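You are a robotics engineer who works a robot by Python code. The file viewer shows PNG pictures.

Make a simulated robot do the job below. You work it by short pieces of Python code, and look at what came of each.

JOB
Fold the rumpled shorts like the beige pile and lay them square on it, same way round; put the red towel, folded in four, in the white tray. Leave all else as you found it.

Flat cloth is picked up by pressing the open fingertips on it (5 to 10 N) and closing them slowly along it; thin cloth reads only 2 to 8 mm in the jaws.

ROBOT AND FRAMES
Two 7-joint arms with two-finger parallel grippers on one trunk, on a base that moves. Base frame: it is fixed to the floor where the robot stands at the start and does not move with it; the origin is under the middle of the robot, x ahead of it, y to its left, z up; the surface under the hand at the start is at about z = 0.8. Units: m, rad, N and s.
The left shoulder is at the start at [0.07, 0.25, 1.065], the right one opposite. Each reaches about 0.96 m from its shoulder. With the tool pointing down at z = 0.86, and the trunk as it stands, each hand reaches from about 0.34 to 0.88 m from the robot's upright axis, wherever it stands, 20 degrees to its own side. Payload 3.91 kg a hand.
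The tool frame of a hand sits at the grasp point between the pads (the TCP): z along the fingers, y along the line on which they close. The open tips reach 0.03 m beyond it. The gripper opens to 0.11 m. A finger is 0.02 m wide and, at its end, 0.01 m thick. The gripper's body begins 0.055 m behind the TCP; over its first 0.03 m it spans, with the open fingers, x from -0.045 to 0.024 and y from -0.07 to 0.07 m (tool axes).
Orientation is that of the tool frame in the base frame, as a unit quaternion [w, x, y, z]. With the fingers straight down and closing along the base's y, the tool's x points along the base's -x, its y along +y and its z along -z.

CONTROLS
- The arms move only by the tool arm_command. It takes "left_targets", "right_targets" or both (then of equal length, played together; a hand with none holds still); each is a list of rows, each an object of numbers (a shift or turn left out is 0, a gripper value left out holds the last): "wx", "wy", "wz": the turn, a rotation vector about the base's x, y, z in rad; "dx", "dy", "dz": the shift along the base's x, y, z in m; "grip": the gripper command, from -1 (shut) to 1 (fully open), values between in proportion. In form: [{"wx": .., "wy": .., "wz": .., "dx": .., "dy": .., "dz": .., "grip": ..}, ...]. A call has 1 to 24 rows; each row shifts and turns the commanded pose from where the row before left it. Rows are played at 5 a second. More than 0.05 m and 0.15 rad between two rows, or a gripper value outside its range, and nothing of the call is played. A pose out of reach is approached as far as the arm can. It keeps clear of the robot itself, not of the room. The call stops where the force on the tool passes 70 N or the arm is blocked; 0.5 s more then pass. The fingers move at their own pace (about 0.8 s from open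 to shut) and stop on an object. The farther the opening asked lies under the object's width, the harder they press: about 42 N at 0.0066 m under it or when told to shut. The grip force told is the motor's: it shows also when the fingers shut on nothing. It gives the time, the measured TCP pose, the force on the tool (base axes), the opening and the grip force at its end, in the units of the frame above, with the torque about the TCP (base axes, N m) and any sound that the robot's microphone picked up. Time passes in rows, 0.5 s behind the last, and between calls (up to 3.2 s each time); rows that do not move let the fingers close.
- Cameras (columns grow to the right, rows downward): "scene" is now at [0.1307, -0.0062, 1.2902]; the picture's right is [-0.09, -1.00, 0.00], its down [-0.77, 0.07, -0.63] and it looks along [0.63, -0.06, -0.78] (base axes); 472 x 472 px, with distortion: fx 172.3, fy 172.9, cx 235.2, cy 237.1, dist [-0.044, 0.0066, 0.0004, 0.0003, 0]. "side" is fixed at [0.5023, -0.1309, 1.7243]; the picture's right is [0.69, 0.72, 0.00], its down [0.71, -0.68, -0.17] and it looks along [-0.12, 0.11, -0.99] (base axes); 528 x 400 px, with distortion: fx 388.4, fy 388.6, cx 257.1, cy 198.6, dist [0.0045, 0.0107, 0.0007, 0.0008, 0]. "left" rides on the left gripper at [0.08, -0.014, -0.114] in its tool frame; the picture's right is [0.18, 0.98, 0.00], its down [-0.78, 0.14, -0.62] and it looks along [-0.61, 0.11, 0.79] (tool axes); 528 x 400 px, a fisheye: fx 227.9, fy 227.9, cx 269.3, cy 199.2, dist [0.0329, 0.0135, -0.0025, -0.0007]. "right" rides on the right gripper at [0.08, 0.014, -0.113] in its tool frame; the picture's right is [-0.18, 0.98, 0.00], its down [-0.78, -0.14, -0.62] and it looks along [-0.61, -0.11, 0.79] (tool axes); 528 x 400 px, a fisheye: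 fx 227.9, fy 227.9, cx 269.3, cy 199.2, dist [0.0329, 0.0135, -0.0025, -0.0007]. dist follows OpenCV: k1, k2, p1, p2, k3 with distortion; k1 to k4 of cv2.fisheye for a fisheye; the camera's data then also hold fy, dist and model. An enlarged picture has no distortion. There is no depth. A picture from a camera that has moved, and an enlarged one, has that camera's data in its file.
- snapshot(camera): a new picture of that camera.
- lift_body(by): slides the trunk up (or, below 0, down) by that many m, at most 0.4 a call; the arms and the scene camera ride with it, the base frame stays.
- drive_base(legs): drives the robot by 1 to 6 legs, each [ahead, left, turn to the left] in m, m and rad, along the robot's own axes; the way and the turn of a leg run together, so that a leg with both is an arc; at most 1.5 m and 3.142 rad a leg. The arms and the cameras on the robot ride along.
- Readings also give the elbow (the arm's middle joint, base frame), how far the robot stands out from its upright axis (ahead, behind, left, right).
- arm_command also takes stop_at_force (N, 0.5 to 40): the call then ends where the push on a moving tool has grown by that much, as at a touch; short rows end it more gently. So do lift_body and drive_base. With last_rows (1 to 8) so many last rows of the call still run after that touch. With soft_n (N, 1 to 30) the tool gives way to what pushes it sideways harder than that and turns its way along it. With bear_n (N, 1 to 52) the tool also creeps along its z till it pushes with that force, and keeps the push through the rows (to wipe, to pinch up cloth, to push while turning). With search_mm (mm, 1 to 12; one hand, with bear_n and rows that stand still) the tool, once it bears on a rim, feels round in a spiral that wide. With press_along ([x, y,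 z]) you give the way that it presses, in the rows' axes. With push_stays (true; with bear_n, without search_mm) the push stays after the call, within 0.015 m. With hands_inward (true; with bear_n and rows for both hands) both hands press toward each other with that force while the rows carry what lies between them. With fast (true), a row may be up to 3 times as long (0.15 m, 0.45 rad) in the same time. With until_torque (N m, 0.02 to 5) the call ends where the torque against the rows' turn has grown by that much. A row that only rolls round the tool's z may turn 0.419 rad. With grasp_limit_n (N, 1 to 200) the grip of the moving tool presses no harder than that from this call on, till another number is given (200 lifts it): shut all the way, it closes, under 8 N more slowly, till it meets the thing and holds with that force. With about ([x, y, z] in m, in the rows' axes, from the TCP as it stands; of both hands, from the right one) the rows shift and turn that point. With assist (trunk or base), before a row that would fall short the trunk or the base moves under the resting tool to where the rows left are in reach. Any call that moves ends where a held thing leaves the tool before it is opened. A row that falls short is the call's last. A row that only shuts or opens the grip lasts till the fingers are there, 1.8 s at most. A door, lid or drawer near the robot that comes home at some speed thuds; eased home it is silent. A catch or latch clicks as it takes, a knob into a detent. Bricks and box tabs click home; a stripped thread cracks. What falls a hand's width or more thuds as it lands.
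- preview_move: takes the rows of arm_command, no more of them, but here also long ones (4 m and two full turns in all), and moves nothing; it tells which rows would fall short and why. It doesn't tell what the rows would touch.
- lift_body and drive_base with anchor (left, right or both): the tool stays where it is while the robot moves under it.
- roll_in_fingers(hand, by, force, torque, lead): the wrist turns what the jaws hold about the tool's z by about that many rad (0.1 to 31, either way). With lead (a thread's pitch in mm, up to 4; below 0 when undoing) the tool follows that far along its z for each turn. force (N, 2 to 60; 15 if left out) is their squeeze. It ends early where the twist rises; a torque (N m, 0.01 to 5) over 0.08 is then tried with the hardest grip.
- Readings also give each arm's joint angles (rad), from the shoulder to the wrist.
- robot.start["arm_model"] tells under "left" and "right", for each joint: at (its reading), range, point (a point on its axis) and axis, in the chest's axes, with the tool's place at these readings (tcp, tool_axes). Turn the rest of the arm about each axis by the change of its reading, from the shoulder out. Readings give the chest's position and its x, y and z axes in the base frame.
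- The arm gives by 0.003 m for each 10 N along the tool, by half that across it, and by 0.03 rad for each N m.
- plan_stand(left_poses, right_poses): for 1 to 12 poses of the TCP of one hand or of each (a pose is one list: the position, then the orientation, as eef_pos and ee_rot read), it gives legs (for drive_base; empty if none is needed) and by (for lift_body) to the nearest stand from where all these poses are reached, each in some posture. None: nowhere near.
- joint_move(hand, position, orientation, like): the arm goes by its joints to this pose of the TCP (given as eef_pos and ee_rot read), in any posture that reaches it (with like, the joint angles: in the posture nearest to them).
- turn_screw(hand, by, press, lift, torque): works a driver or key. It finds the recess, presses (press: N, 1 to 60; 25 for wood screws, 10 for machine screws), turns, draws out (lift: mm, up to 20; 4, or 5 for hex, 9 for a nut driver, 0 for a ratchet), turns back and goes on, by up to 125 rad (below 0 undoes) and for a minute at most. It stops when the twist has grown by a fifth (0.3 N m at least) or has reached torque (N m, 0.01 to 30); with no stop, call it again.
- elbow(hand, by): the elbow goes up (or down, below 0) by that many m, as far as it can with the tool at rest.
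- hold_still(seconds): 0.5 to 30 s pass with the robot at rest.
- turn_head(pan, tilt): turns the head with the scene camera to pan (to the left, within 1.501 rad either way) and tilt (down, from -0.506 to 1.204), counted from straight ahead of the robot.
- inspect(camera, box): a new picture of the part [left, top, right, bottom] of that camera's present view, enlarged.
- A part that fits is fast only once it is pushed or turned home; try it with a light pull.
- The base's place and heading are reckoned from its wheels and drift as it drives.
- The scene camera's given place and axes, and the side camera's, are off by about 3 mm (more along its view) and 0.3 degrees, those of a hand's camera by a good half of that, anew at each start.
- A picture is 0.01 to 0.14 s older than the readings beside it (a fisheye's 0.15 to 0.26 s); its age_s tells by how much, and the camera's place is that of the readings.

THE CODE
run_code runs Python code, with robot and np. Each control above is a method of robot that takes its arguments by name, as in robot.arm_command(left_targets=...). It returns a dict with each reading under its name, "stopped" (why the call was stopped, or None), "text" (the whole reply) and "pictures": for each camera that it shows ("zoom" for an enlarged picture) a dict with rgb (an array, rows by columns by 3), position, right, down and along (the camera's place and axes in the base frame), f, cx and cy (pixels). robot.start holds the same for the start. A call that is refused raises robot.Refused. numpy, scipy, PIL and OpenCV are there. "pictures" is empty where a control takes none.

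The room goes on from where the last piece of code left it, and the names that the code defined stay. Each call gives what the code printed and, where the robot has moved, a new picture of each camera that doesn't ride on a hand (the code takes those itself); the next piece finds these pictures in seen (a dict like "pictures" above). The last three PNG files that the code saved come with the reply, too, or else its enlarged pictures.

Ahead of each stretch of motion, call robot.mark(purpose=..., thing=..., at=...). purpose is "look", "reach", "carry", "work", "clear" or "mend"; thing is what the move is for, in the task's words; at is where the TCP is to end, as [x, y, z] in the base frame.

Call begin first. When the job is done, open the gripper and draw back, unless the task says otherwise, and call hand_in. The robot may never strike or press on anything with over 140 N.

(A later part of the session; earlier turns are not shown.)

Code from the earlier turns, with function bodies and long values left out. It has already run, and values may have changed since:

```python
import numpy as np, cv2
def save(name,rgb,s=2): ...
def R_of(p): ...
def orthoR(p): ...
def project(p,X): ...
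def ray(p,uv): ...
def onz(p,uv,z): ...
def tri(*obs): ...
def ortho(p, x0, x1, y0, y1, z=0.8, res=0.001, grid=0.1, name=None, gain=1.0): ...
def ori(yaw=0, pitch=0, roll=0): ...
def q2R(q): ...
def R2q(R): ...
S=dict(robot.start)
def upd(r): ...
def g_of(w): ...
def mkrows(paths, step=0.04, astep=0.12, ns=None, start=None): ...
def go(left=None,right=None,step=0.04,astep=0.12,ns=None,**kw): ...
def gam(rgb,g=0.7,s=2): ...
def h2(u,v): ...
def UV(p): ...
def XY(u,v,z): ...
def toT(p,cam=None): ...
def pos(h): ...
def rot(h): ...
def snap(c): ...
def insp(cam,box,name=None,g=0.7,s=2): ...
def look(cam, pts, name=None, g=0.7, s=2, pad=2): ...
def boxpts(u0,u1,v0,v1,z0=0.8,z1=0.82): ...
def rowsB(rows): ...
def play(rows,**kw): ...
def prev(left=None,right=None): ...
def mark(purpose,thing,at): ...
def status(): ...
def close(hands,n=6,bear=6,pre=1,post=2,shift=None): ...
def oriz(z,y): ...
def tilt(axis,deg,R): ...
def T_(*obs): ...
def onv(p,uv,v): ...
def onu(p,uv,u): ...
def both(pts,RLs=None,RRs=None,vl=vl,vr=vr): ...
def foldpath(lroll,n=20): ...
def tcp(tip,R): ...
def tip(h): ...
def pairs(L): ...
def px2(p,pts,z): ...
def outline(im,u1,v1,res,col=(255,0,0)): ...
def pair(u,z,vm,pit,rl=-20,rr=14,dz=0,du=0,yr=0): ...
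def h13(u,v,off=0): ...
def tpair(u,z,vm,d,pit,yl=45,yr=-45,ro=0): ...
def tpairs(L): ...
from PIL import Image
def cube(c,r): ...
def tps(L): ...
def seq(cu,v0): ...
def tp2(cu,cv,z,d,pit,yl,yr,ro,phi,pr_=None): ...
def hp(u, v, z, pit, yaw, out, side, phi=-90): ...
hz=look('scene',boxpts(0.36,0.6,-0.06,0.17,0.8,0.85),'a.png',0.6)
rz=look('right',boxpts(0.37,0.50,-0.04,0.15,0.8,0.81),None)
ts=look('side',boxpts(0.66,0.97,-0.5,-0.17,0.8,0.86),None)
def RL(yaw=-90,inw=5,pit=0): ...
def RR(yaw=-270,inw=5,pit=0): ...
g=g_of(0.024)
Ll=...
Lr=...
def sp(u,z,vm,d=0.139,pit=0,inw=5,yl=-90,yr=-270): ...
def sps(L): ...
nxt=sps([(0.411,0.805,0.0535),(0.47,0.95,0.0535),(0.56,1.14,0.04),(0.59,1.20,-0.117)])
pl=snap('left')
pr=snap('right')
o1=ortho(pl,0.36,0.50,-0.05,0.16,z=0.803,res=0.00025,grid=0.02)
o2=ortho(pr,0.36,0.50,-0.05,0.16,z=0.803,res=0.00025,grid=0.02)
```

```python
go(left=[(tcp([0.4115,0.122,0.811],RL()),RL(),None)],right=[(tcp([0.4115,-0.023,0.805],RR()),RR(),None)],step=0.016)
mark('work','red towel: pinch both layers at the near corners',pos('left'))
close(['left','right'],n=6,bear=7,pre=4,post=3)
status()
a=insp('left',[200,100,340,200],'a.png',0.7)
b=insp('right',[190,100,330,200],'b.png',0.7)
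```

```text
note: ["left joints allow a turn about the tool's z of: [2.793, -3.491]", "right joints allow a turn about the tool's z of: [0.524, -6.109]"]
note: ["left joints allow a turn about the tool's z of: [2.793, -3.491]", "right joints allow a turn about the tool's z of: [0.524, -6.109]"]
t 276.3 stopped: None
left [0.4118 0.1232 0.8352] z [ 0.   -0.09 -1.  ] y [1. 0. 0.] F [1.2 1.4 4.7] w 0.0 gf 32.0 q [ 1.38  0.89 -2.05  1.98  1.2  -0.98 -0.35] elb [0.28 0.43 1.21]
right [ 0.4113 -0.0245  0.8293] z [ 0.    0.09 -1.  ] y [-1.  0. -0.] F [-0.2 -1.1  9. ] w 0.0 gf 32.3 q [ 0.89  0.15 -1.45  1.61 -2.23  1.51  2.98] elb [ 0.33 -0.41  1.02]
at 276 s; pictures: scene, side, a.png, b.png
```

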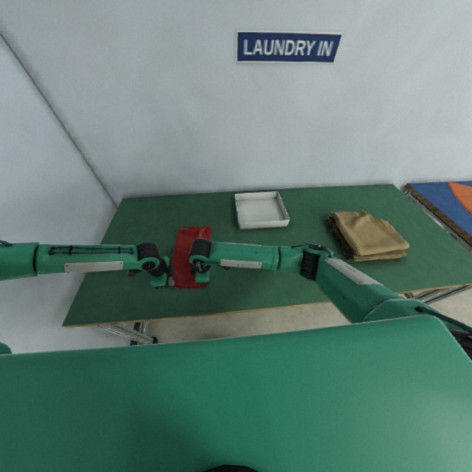

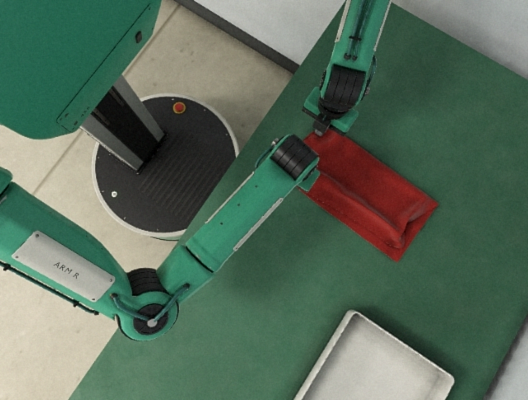

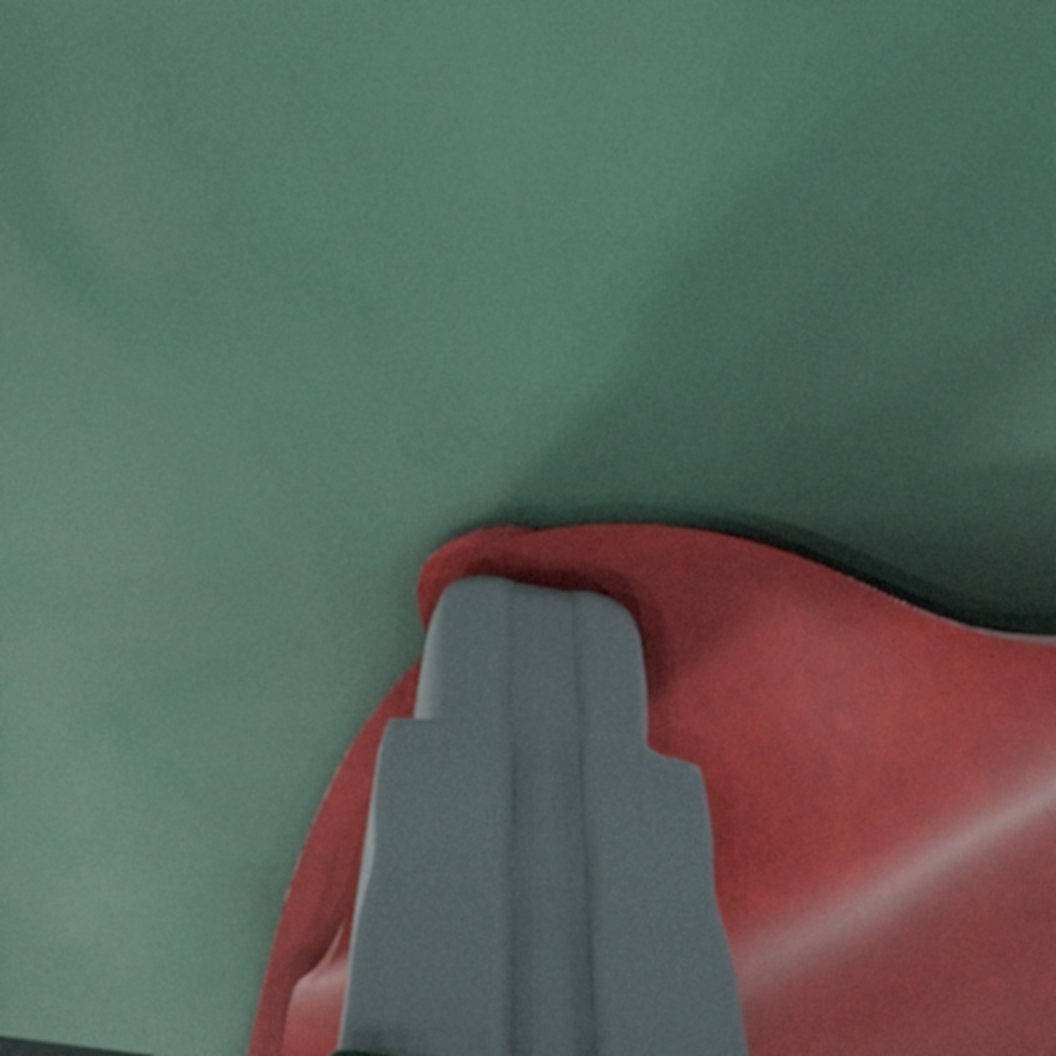

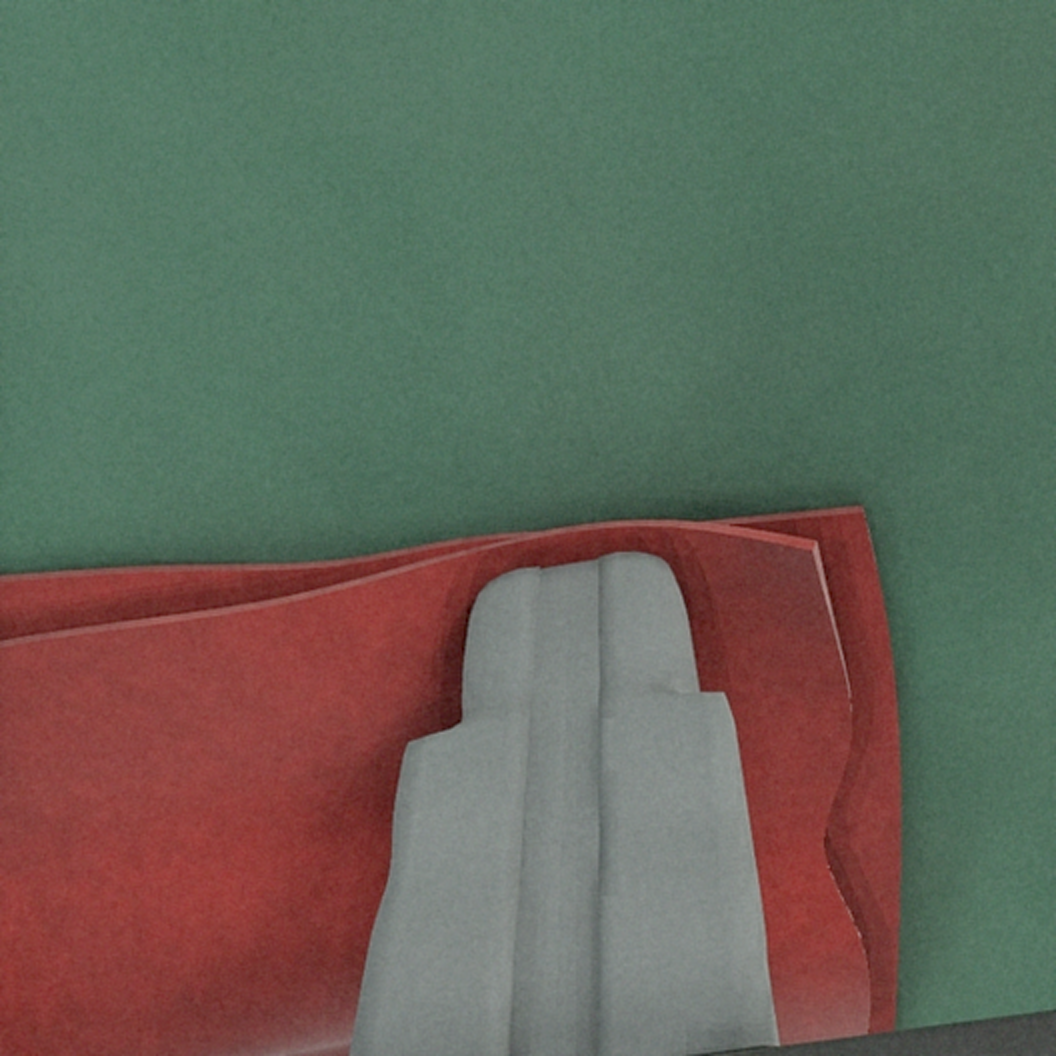

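```python
g=g_of(0.032)
a=RL(-90,0,-3.5); b=RR(-270,0,-3.5)
Ll=[(pos('left')+[0,0,0.012],None,None),(tcp([0.398,0.122,0.828],a),a,g)]
Lr=[(pos('right')+[0,0,0.012],None,None),(tcp([0.388,-0.023,0.822],b),b,g)]
if prev(left=Ll,right=Lr):
    mark('mend','red towel: grip the near end anew after an empty pinch',Ll[-1][0])
    go(left=Ll,right=Lr,step=0.012)
    status(); print(S['left_moment'] if isinstance(S,dict) and 'left_moment' in S else '')
    pl=snap('left'); pr=snap('right')
    o1=ortho(pl,0.34,0.48,-0.06,0.17,z=0.805,res=0.00025,grid=0.02)
    o2=ortho(pr,0.34,0.48,-0.06,0.17,z=0.799,res=0.00025,grid=0.02)
    Image.fromarray(gam(np.vstack([o1,o2]),0.65,1)).save('a.png')
    hz=look('scene',boxpts(0.35,0.47,-0.06,0.17,0.8,0.83),'b.png',0.6)
    print(rot('left').as_matrix().round(3),rot('right').as_matrix().round(3))
```

```text
preview: every row is in reach
note: ["left joints allow a turn about the tool's z of: [2.618, -3.491]", "right joints allow a turn about the tool's z of: [0.349, -6.109]"]
t 277.7 stopped: None
left [0.3996 0.1223 0.8558] z [-0.06 -0.   -1.  ] y [ 1.   -0.   -0.06] F [1.1 0.8 0.7] w 0.032 gf 0.0 q [ 1.43  0.86 -2.05  2.02  1.26 -1.11 -0.33] elb [0.29 0.43 1.22]
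right [ 0.3896 -0.0241  0.8483] z [-0.06  0.   -1.  ] y [-1.   -0.    0.06] F [ 0.3  0.6 -0.8] w 0.032 gf 0.0 q [ 0.89  0.11 -1.43  1.64 -2.18  1.66  3.02] elb [ 0.34 -0.39  1.02]
[-0.16, 0.09, -0.01]
[[ 0.002  0.998 -0.063]
 [ 1.    -0.002 -0.002]
 [-0.002 -0.063 -0.998]] [[ 0.002 -0.998 -0.058]
 [-1.    -0.002  0.002]
 [-0.002  0.058 -0.998]]
at 278 s; pictures: scene, side, a.png, b.png
```

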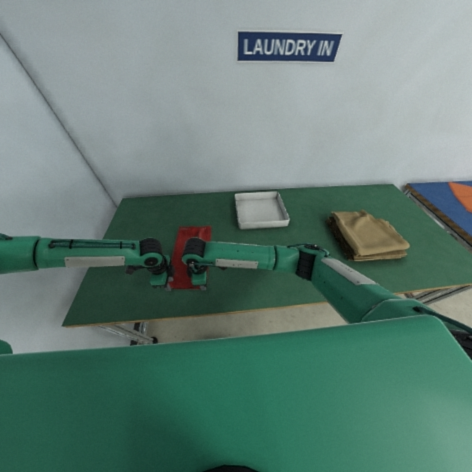

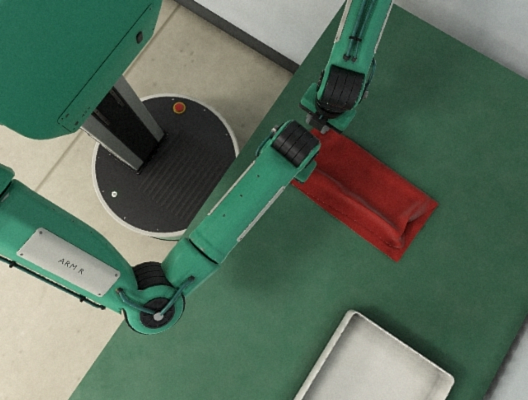

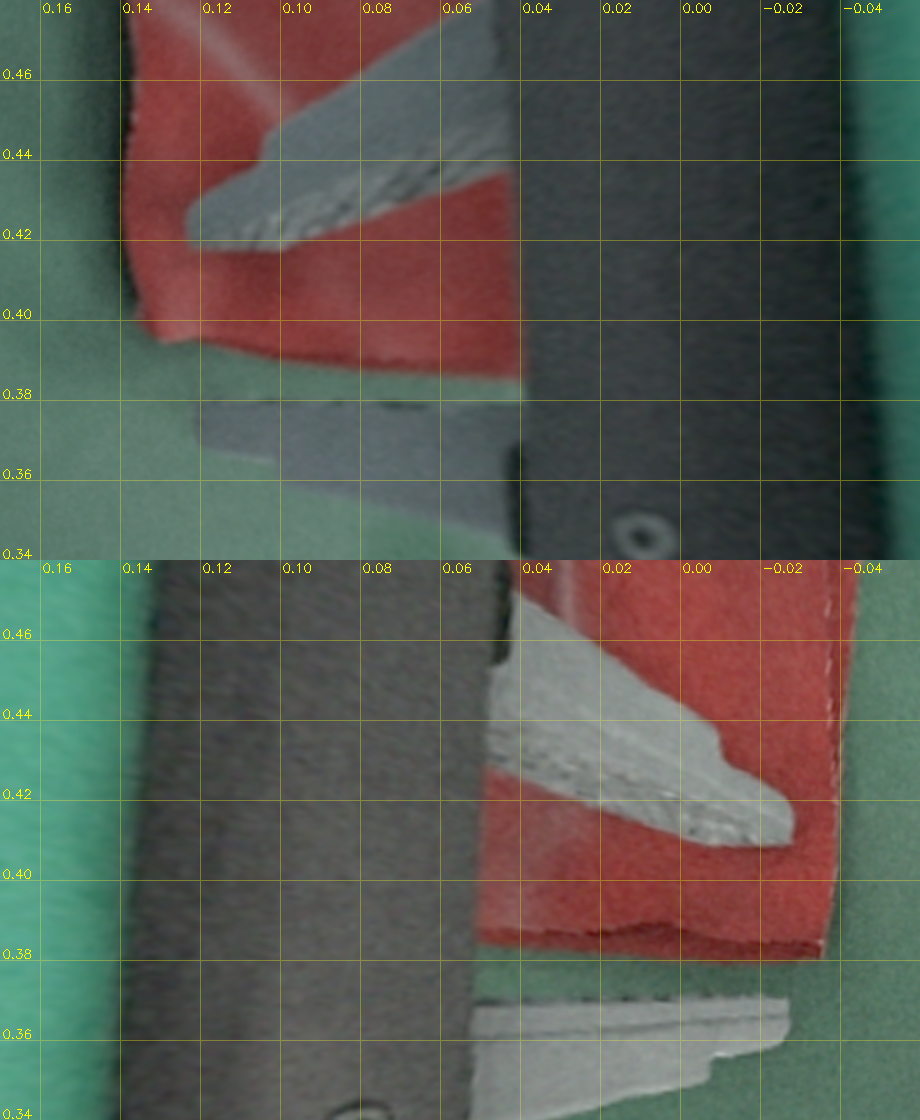

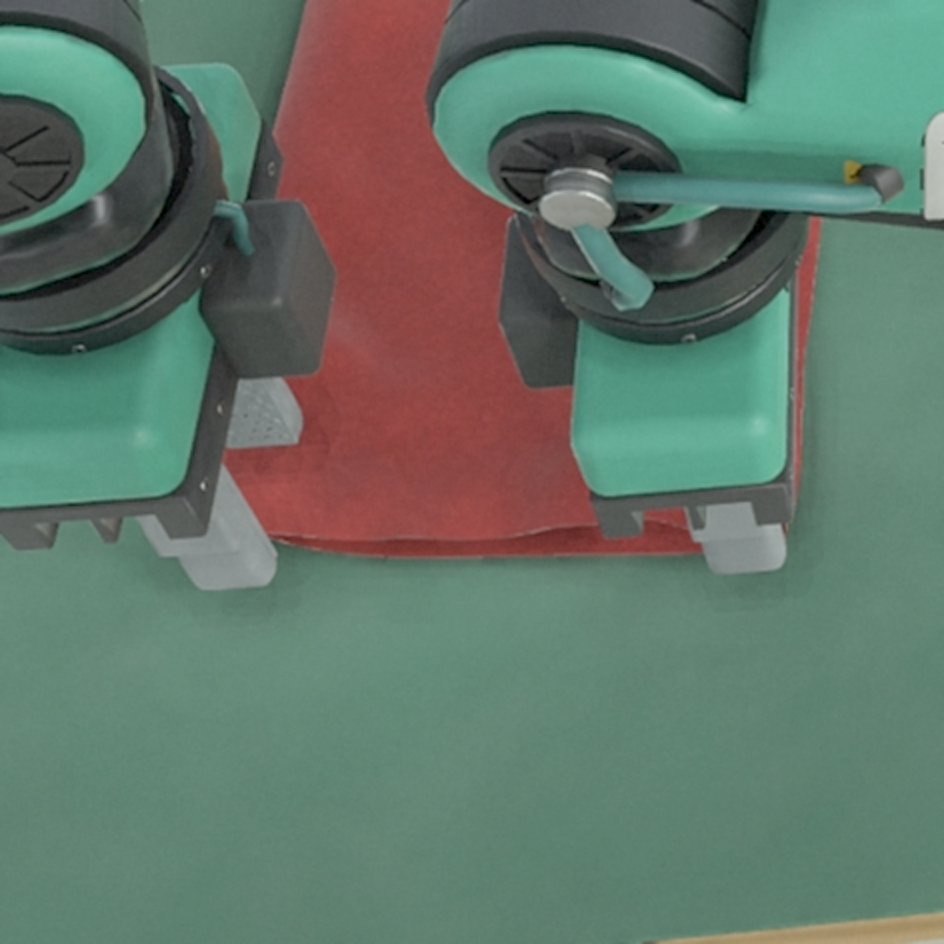

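```python
m0={h:np.array(S[h+'_moment']) for h in('left','right')}; f0={h:np.array(S[h+'_force']) for h in('left','right')}
g=g_of(0.038)
a=RL(-90,0,2.8); b=RR(-270,0,2.8)
go(left=[(tcp([0.407,0.123,0.812],a),a,g)],right=[(tcp([0.395,-0.021,0.806],b),b,g)],step=0.008)
m0={h:np.array(S[h+'_moment']) for h in('left','right')}; f0={h:np.array(S[h+'_force']) for h in('left','right')}
print(m0,f0)
play({h:[dict(grip=float(g))]*5 for h in('left','right')},bear_n=7)
status()
def cop(h):
    F=np.array(S[h+'_force'])-f0[h]; M=np.array(S[h+'_moment'])-m0[h]
    return F,M
for h in('left','right'): print(h,cop(h))
print(UV([1,0,0]))
a_=insp('left',[190,100,350,210],'a.png',0.7)
b_=insp('right',[180,100,340,210],'b.png',0.7)
```

```text
note: ["left joints allow a turn about the tool's z of: [2.967, -3.491]", "right joints allow a turn about the tool's z of: [0.349, -6.283]"]
{'left': array([-0.16,  0.07, -0.03]), 'right': array([-0.11,  0.03, -0.01])} {'left': array([0.7, 1. , 0.9]), 'right': array([ 0.2,  0.8, -0.4])}
note: ["left joints allow a turn about the tool's z of: [2.967, -3.491]", "right joints allow a turn about the tool's z of: [0.349, -6.283]"]
t 280.0 stopped: None
left [0.4057 0.1229 0.833 ] z [ 0.05  0.   -1.  ] y [ 1.   -0.    0.05] F [0.9 0.9 1.8] w 0.038 gf 0.0 q [ 1.38  0.86 -2.07  2.02  1.08 -1.06 -0.24] elb [0.29 0.43 1.21]
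right [ 0.394  -0.0206  0.8279] z [ 0.04 -0.   -1.  ] y [-1.   -0.   -0.04] F [ 0.5 -0.   9. ] w 0.0378 gf 0.0 q [ 0.83  0.1  -1.43  1.63 -2.35  1.65  3.  ] elb [ 0.32 -0.39  1.  ]
left (array([0. , 0.1, 0.9]), array([0.02, 0.01, 0.01]))
right (array([ 0.3, -0.7,  9.4]), array([-0.13,  0.06,  0.  ]))
[ 0.97704557 -0.21303039  0.        ]
at 280 s; pictures: scene, side, a.png, b.png
```

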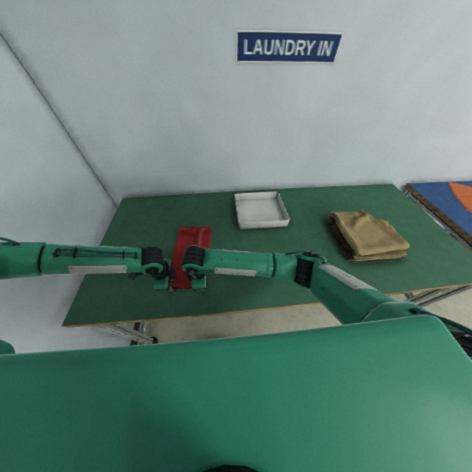

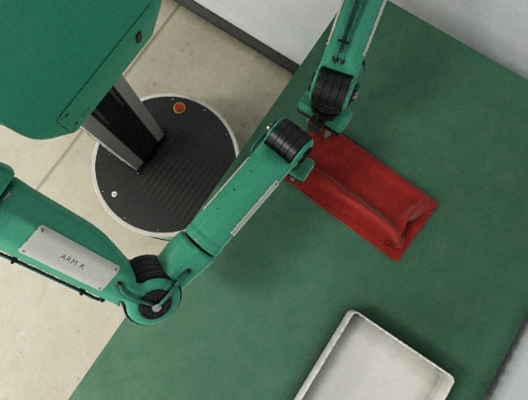

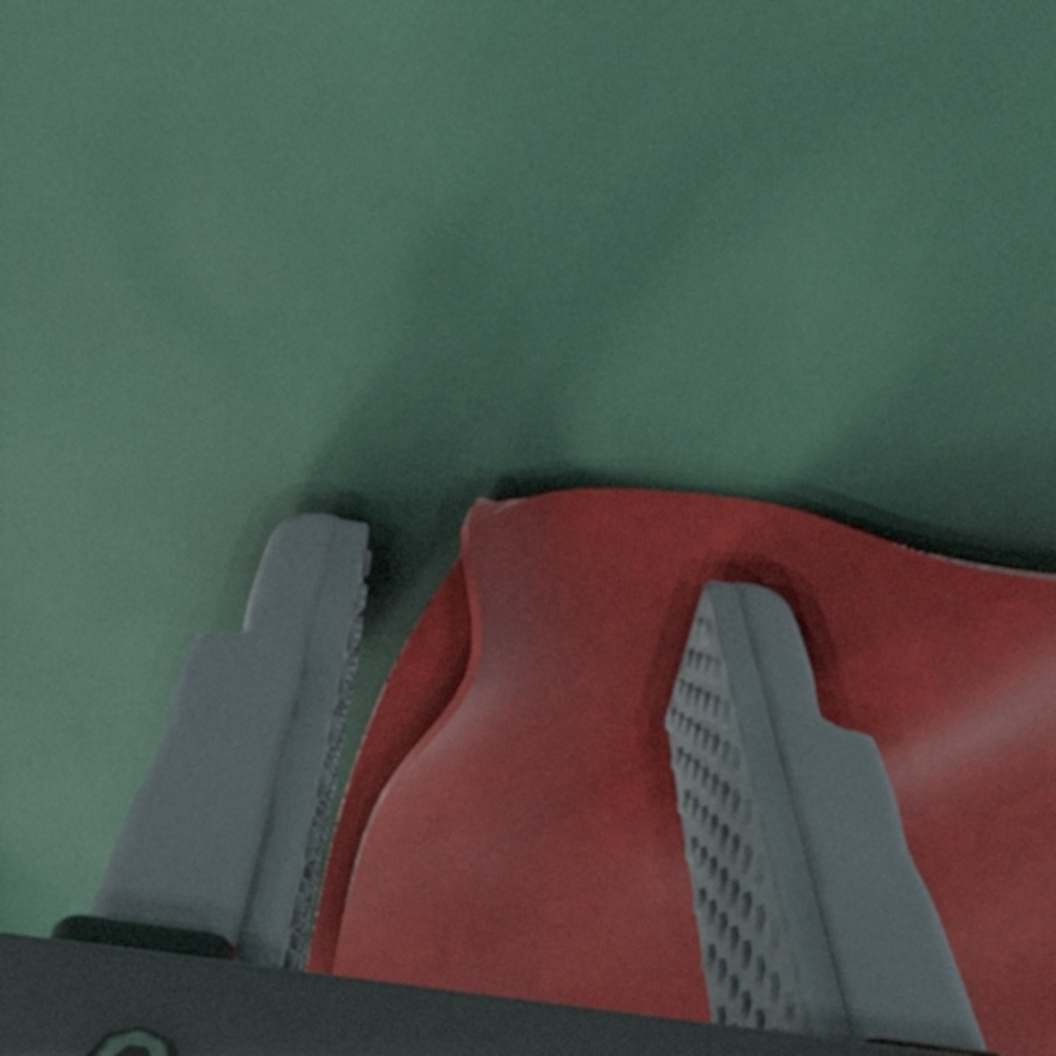

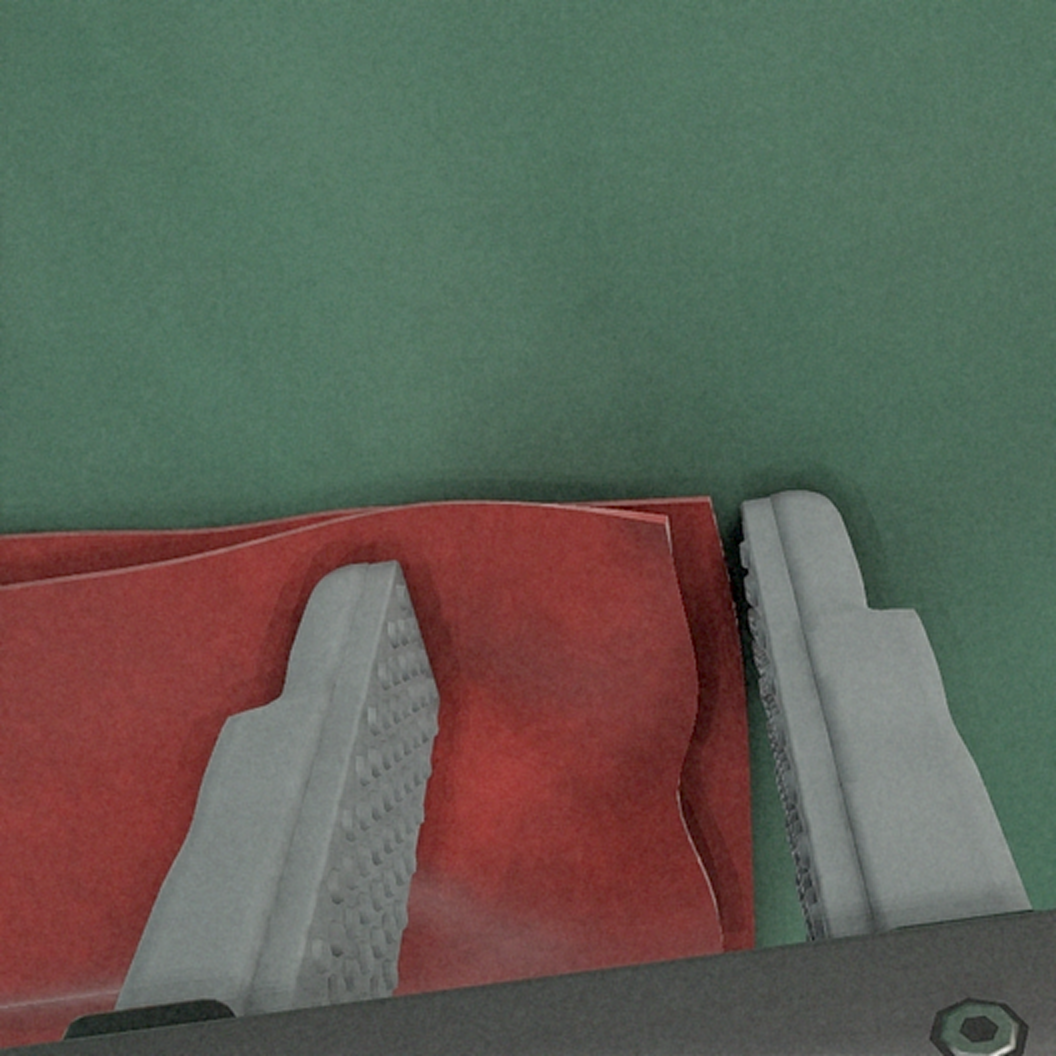

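```python
mark('work','red towel: pinch both layers at the near corners',pos('left')+[0.012,0,0])
close(['left','right'],n=8,bear=8,pre=5,post=3,shift={'left':[0.012,0,0],'right':[0.014,0,0]})
status()
a_=insp('left',[190,100,350,210],'a.png',0.7)
b_=insp('right',[180,100,340,210],'b.png',0.7)
hz=look('scene',boxpts(0.36,0.47,-0.06,0.17,0.8,0.83),'c.png',0.6)
```

```text
note: ["left joints allow a turn about the tool's z of: [2.793, -3.491]", "right joints allow a turn about the tool's z of: [0.349, -6.283]"]
t 283.5 stopped: None
left [0.4173 0.122  0.8332] z [ 0.05  0.   -1.  ] y [ 1.   -0.    0.05] F [-0.8  0.7  8.2] w 0.0034 gf 13.0 q [ 1.39  0.85 -2.06  1.99  1.1  -1.05 -0.26] elb [0.3  0.42 1.21]
right [ 0.4071 -0.0196  0.8282] z [ 0.05  0.   -1.  ] y [-1.   -0.   -0.05] F [-1.4  0.5  7.2] w 0.0076 gf 39.4 q [ 0.84  0.1  -1.41  1.6  -2.34  1.63  2.98] elb [ 0.32 -0.38  1.01]
at 284 s; pictures: scene, side, a.png, b.png, c.png
```

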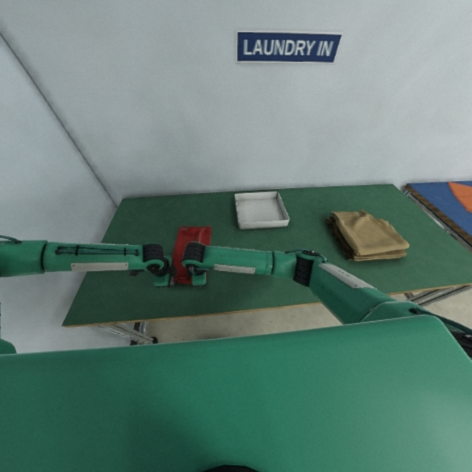

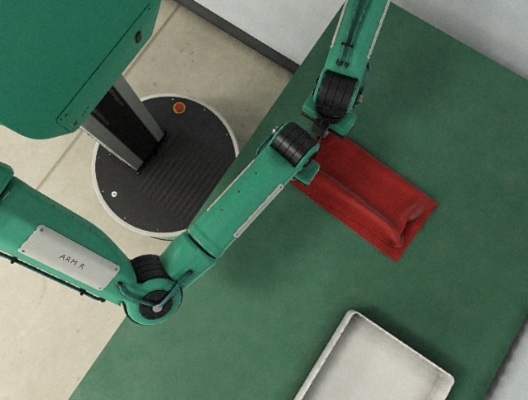

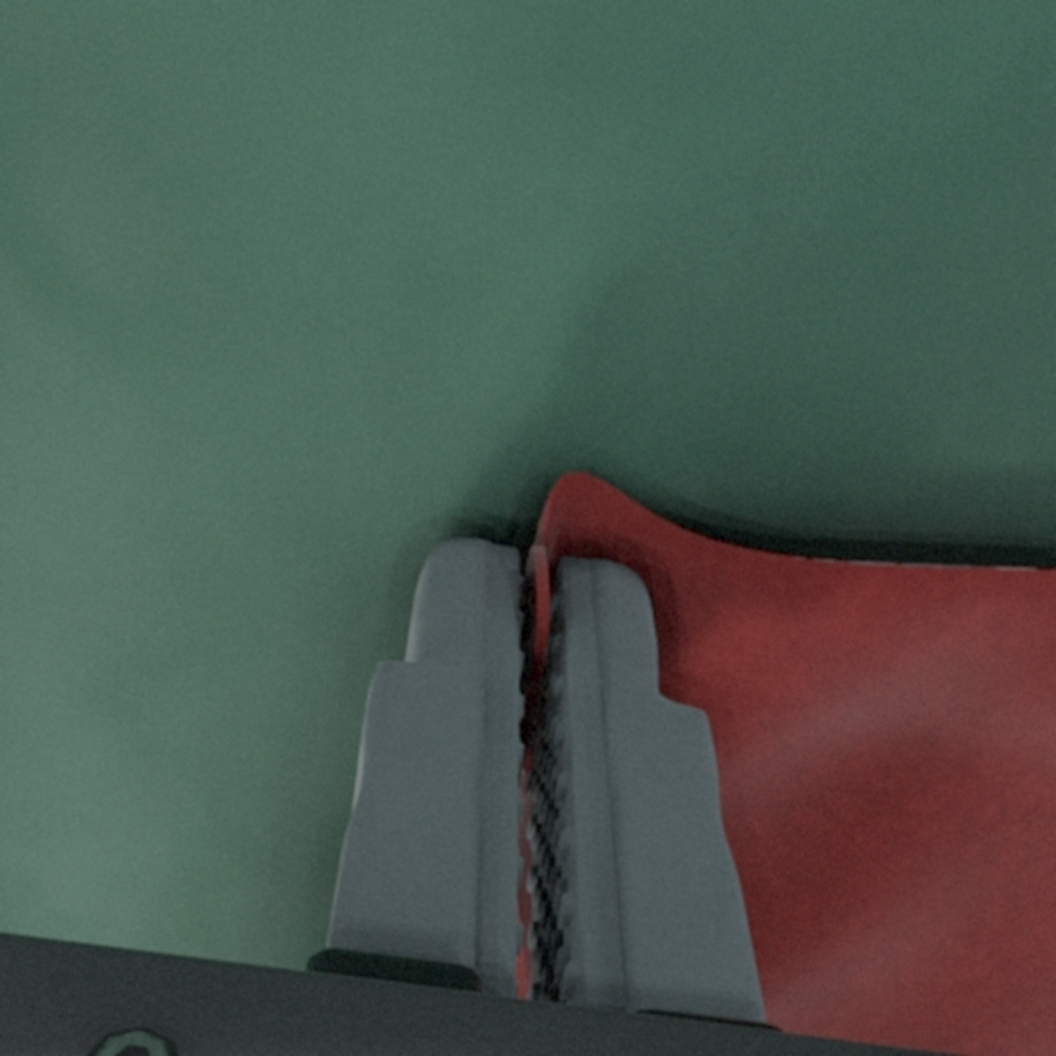

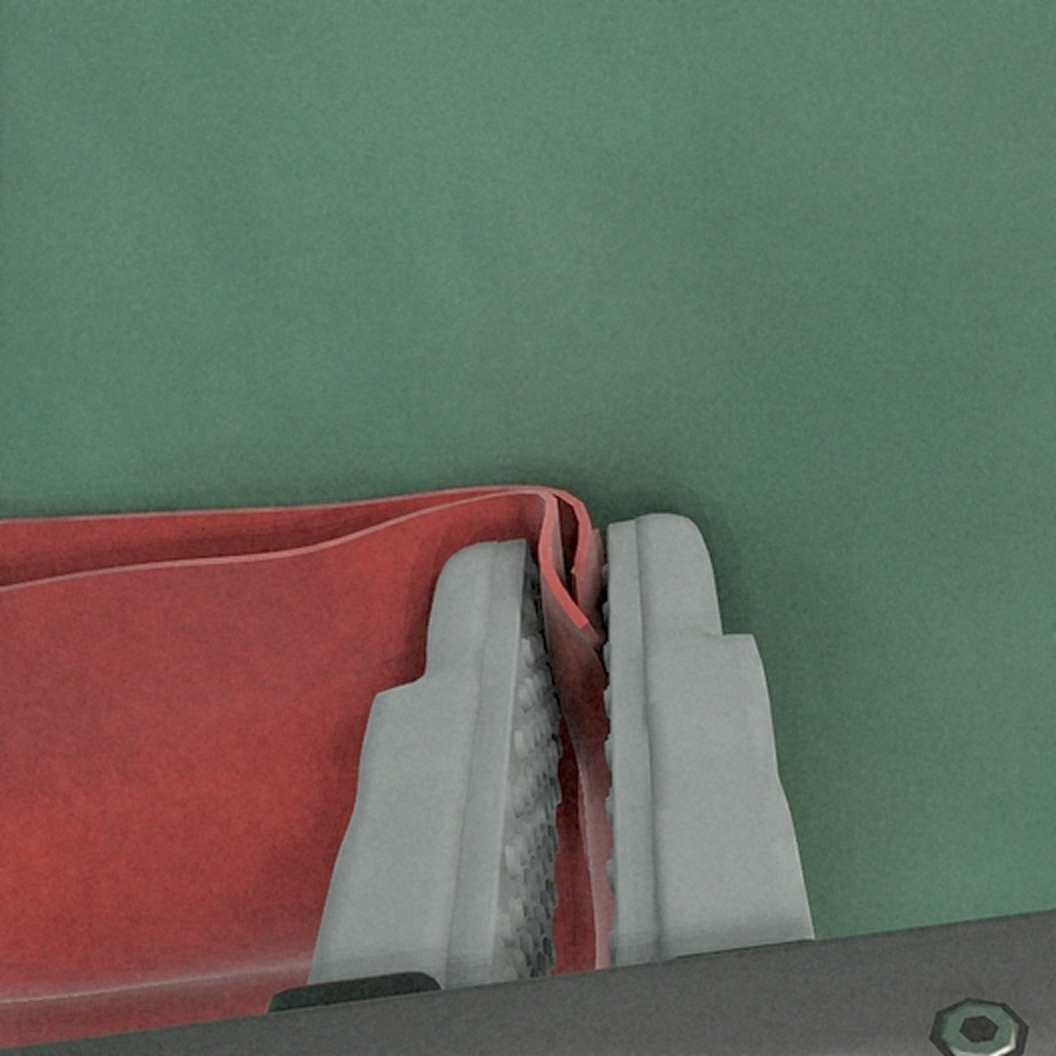

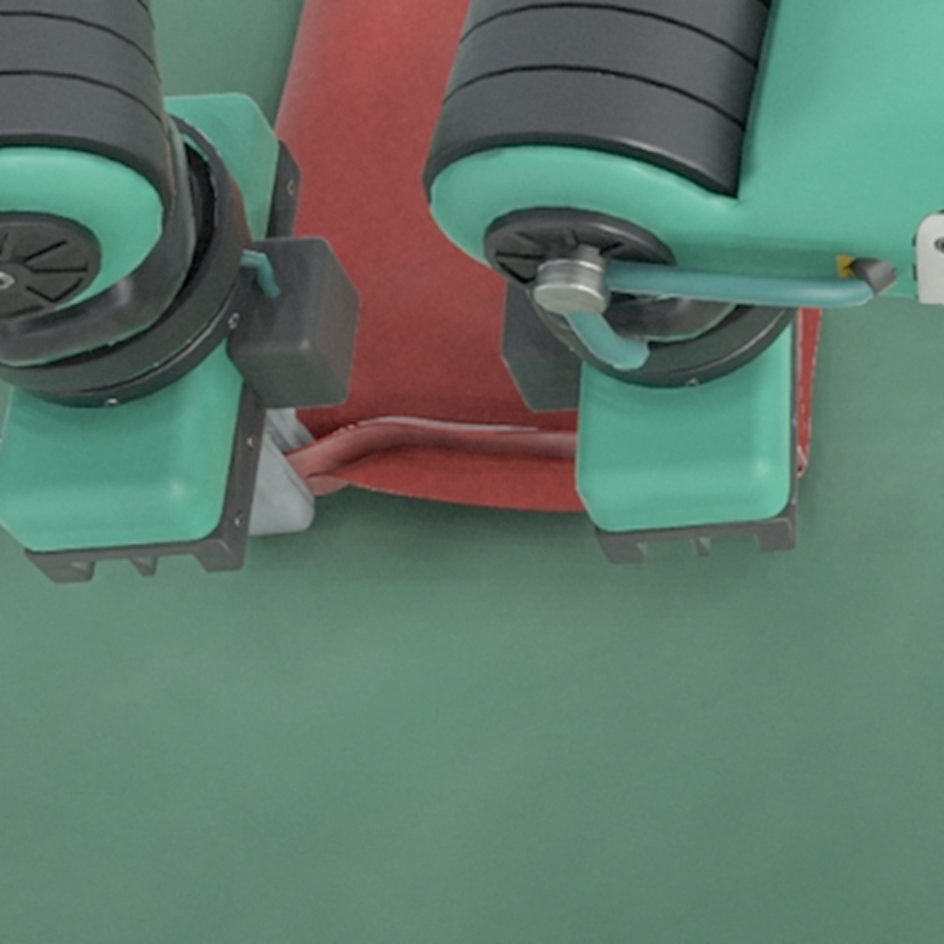

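```python
L=[(0.42,0.835,0.051,0.143,3,0),(0.455,0.91,0.051,0.143,3,0)]
mark('carry','red towel: lift the folded strip',sps(L)['left'][-1][0])
go(**sps(L),step=0.018)
status()
pl=snap('left'); pr=snap('right')
Image.fromarray(np.vstack([gam(pl['rgb'],0.7,1.5),gam(pr['rgb'],0.7,1.5)])).save('a.png')
hz=look('scene',boxpts(0.40,0.74,-0.06,0.17,0.8,0.92),'c.png',0.6)
```

```text
note: ["left joints allow a turn about the tool's z of: [2.618, -3.491]", "right joints allow a turn about the tool's z of: [0.175, -6.109]"]
t 285.5 stopped: None
left [0.4544 0.1235 0.9376] z [ 0.04 -0.   -1.  ] y [ 1.   -0.    0.04] F [0.7 0.8 0.4] w 0.0032 gf 12.4 q [ 1.57  0.89 -1.97  2.03  1.34 -1.2  -0.38] elb [0.29 0.43 1.26]
right [ 0.4545 -0.0205  0.9365] z [ 0.05 -0.01 -1.  ] y [-1.   -0.   -0.05] F [ 0.4  1.  -1. ] w 0.0076 gf 39.2 q [ 0.99  0.07 -1.29  1.62 -2.21  1.79  2.95] elb [ 0.36 -0.38  1.06]
at 286 s; pictures: scene, side, a.png, c.png
```

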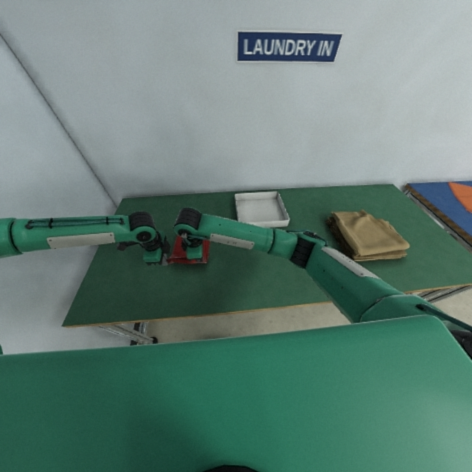

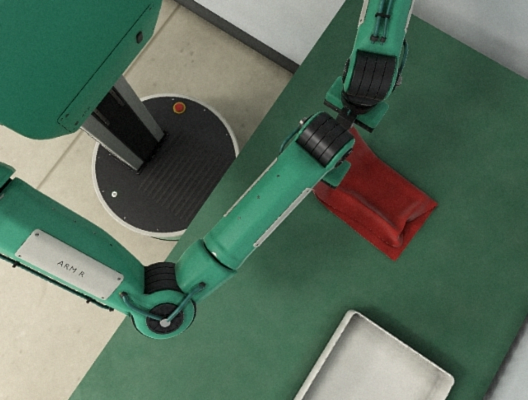

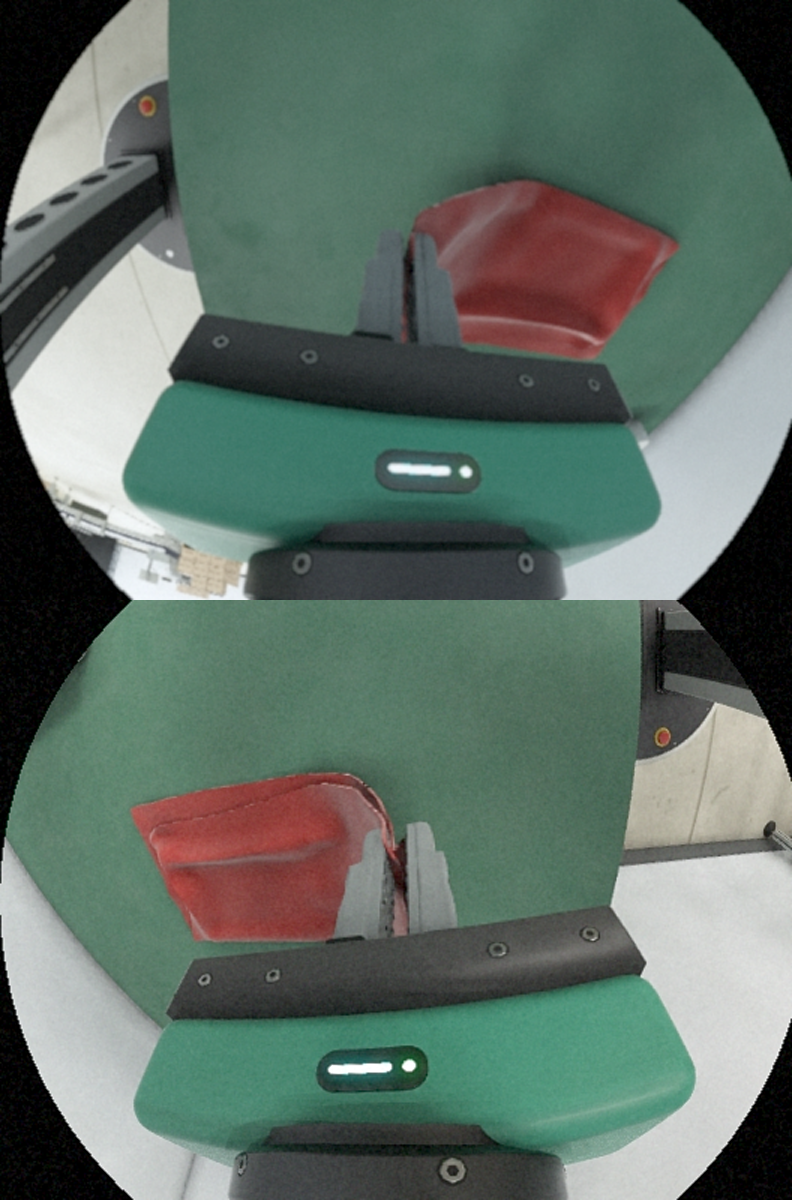

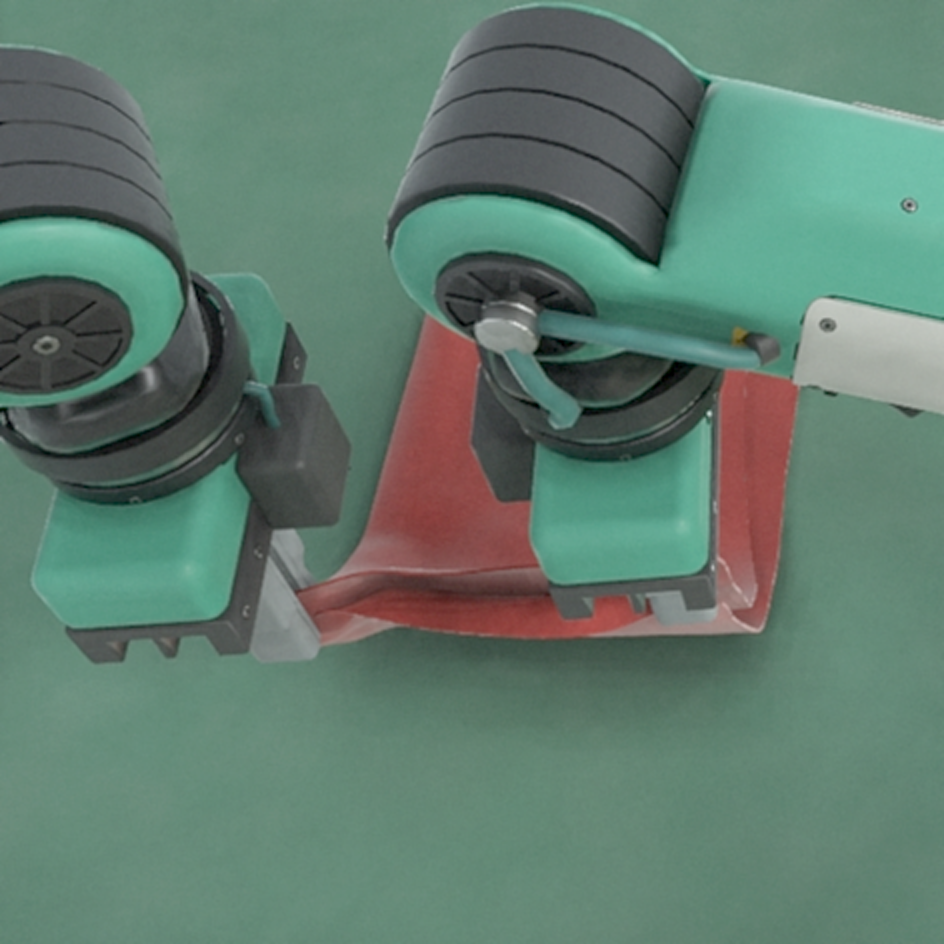

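```python
L=[(0.52,1.02,0.051,0.143,5,0,-90,-267),(0.575,1.13,0.045,0.143,6,0,-90,-266),(0.585,1.19,0.0,0.143,7,0,-90,-266),(0.58,1.215,-0.117,0.143,8,0,-90,-268)]
# what follows the drive, in the present frame (shifted by -0.145, +0.213)
F=[(0.58,1.14,-0.117,0.143,8,0),(0.68,1.04,-0.117,0.143,10,0),(0.77,0.955,-0.117,0.143,12,0),(0.68,0.93,-0.117,0.143,5,0),(0.60,0.82,-0.117,0.143,0,0)]
print(prev(**sps(L+F)))
if prev(**sps(L)):
    mark('carry','red towel: toward the white tray',sps(L)['left'][-1][0])
    go(**sps(L),step=0.028)
    status()
    hz=look('scene',boxpts(0.54,0.62,-0.23,0.0,0.85,1.23),'a.png',0.6)
    pl=snap('left'); pr=snap('right')
    Image.fromarray(np.vstack([gam(pl['rgb'],0.7,1.5),gam(pr['rgb'],0.7,1.5)])).save('b.png')
```

```text
preview: every row is in reach
True
preview: every row is in reach
note: ["left joints allow a turn about the tool's z of: [2.443, -3.84]", "right joints allow a turn about the tool's z of: [0.349, -2.967]"]
t 289.7 stopped: None
left [ 0.5758 -0.0458  1.2454] z [ 0.15 -0.   -0.99] y [0.99 0.   0.15] F [0.9 0.9 0.7] w 0.0032 gf 12.4 q [ 1.97  0.42 -1.69  1.57  1.8  -1.55 -0.43] elb [0.37 0.28 1.41]
right [ 0.5765 -0.1896  1.2444] z [ 0.13  0.   -0.99] y [-0.99 -0.03 -0.13] F [ 0.1  1.1 -1. ] w 0.0076 gf 38.8 q [ 1.74  0.42 -1.37  1.57 -1.54  1.78  2.68] elb [ 0.39 -0.51  1.34]
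at 290 s; pictures: scene, side, a.png, b.png
```

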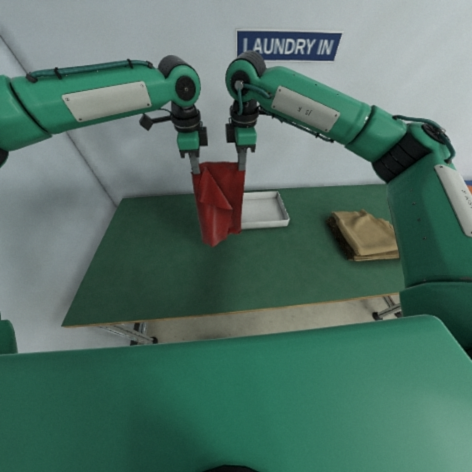

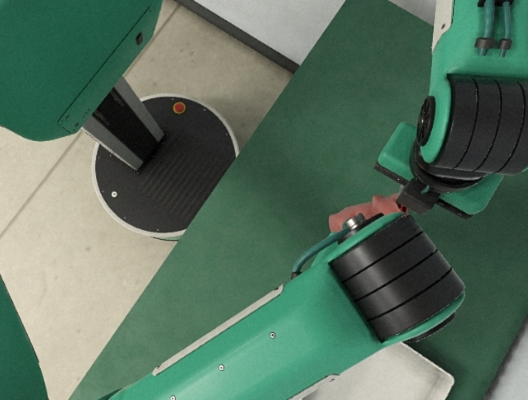

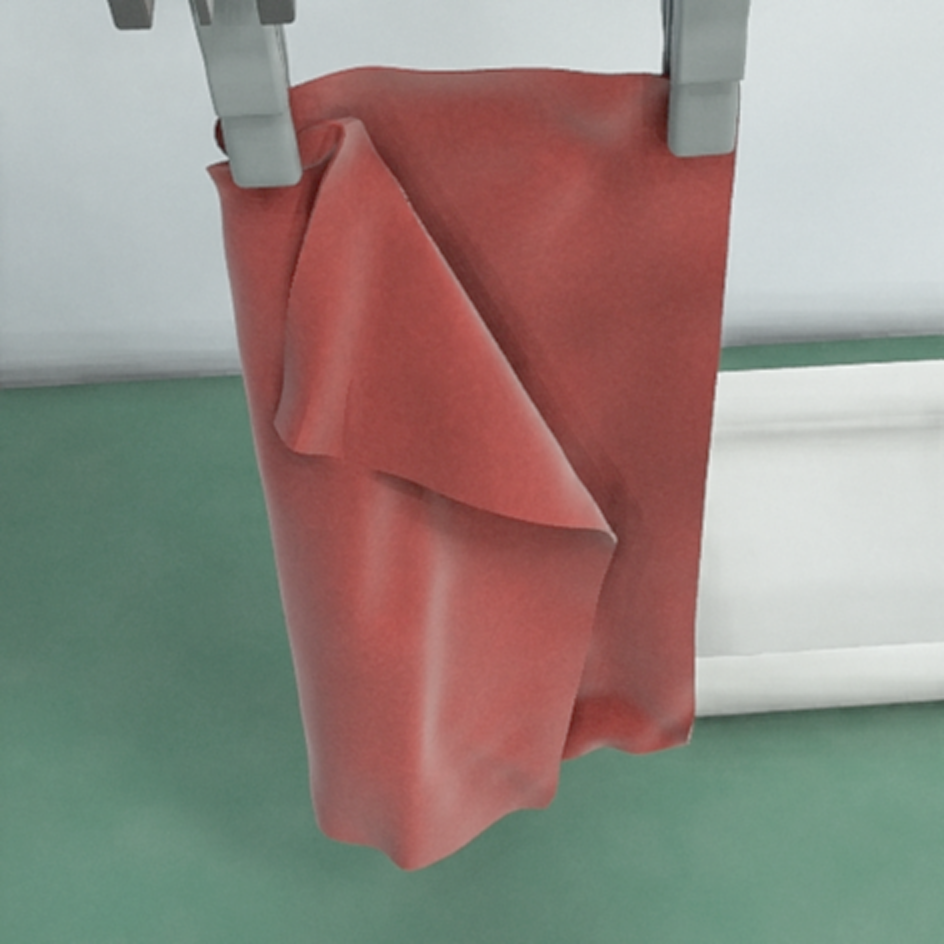

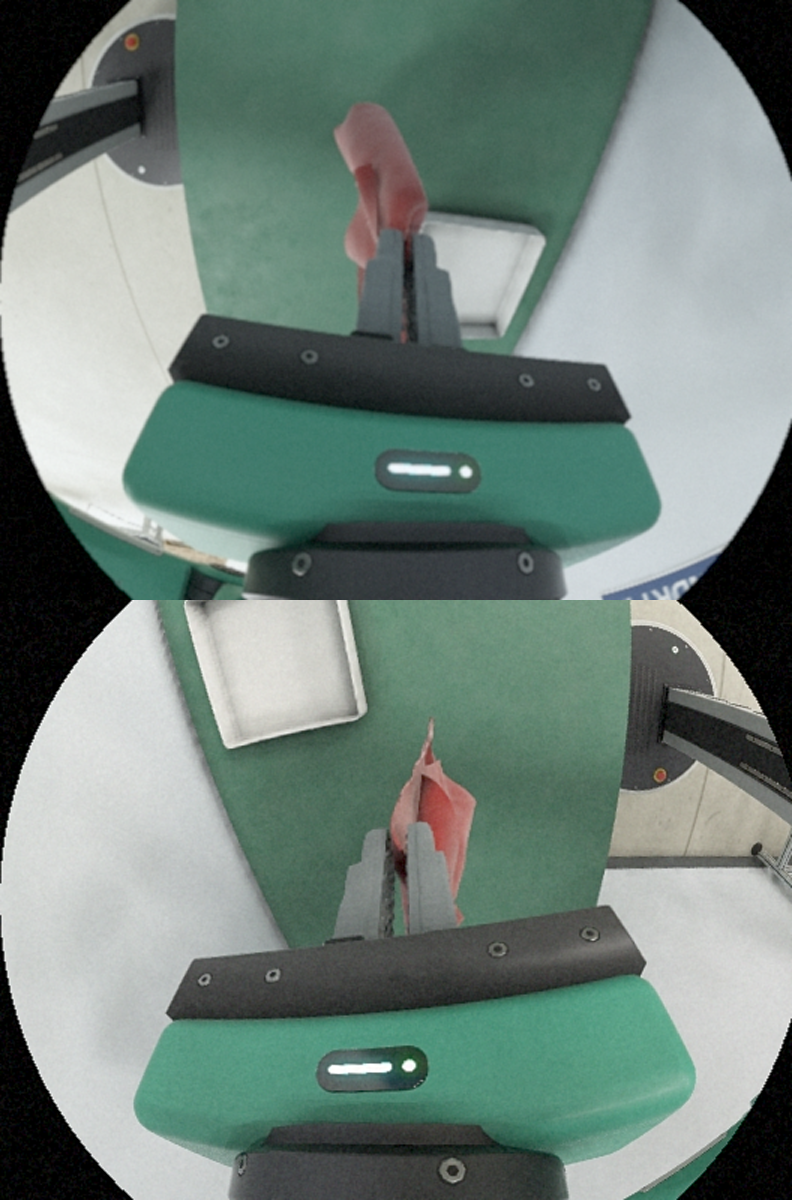

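```python
print(T_((hz,(410,868)),(pr,(476/1.5*2,197/1.5*2))), T_((hz,(688,742)),(pr,(431/1.5*2,117/1.5*2))))
vm=-0.045
L=[(0.46,1.20,-0.08,0.143,0,0,-90,-264),(0.365,1.165,vm,0.143,-8,0,-90,-262),(0.37,1.125,vm,0.143,-8,0,-90,-262),(0.41,1.08,vm,0.143,-10,0,-90,-263),(0.49,1.0,vm,0.143,-12,0,-90,-266),(0.57,0.92,vm,0.143,-14,0),(0.63,0.86,vm,0.143,-15,0),(0.665,0.815,vm,0.143,-15,0)]
print(prev(**sps(L)))
```

```text
(array([ 0.5392, -0.0666,  0.8789]), [0.0112, 0.0112]) (array([ 0.5884, -0.1968,  0.9016]), [0.0067, 0.0067])
preview: right hand would fall short: row 8 (row 8: joint 4 at its end (1 is at the shoulder); short by 0.009 m and 0.0 rad; the last pose is in reach with the trunk moved by -0.05 m; with assist the robot looks for a place from which the rows are in reach)
False
at 291 s; pictures: scene, side
```

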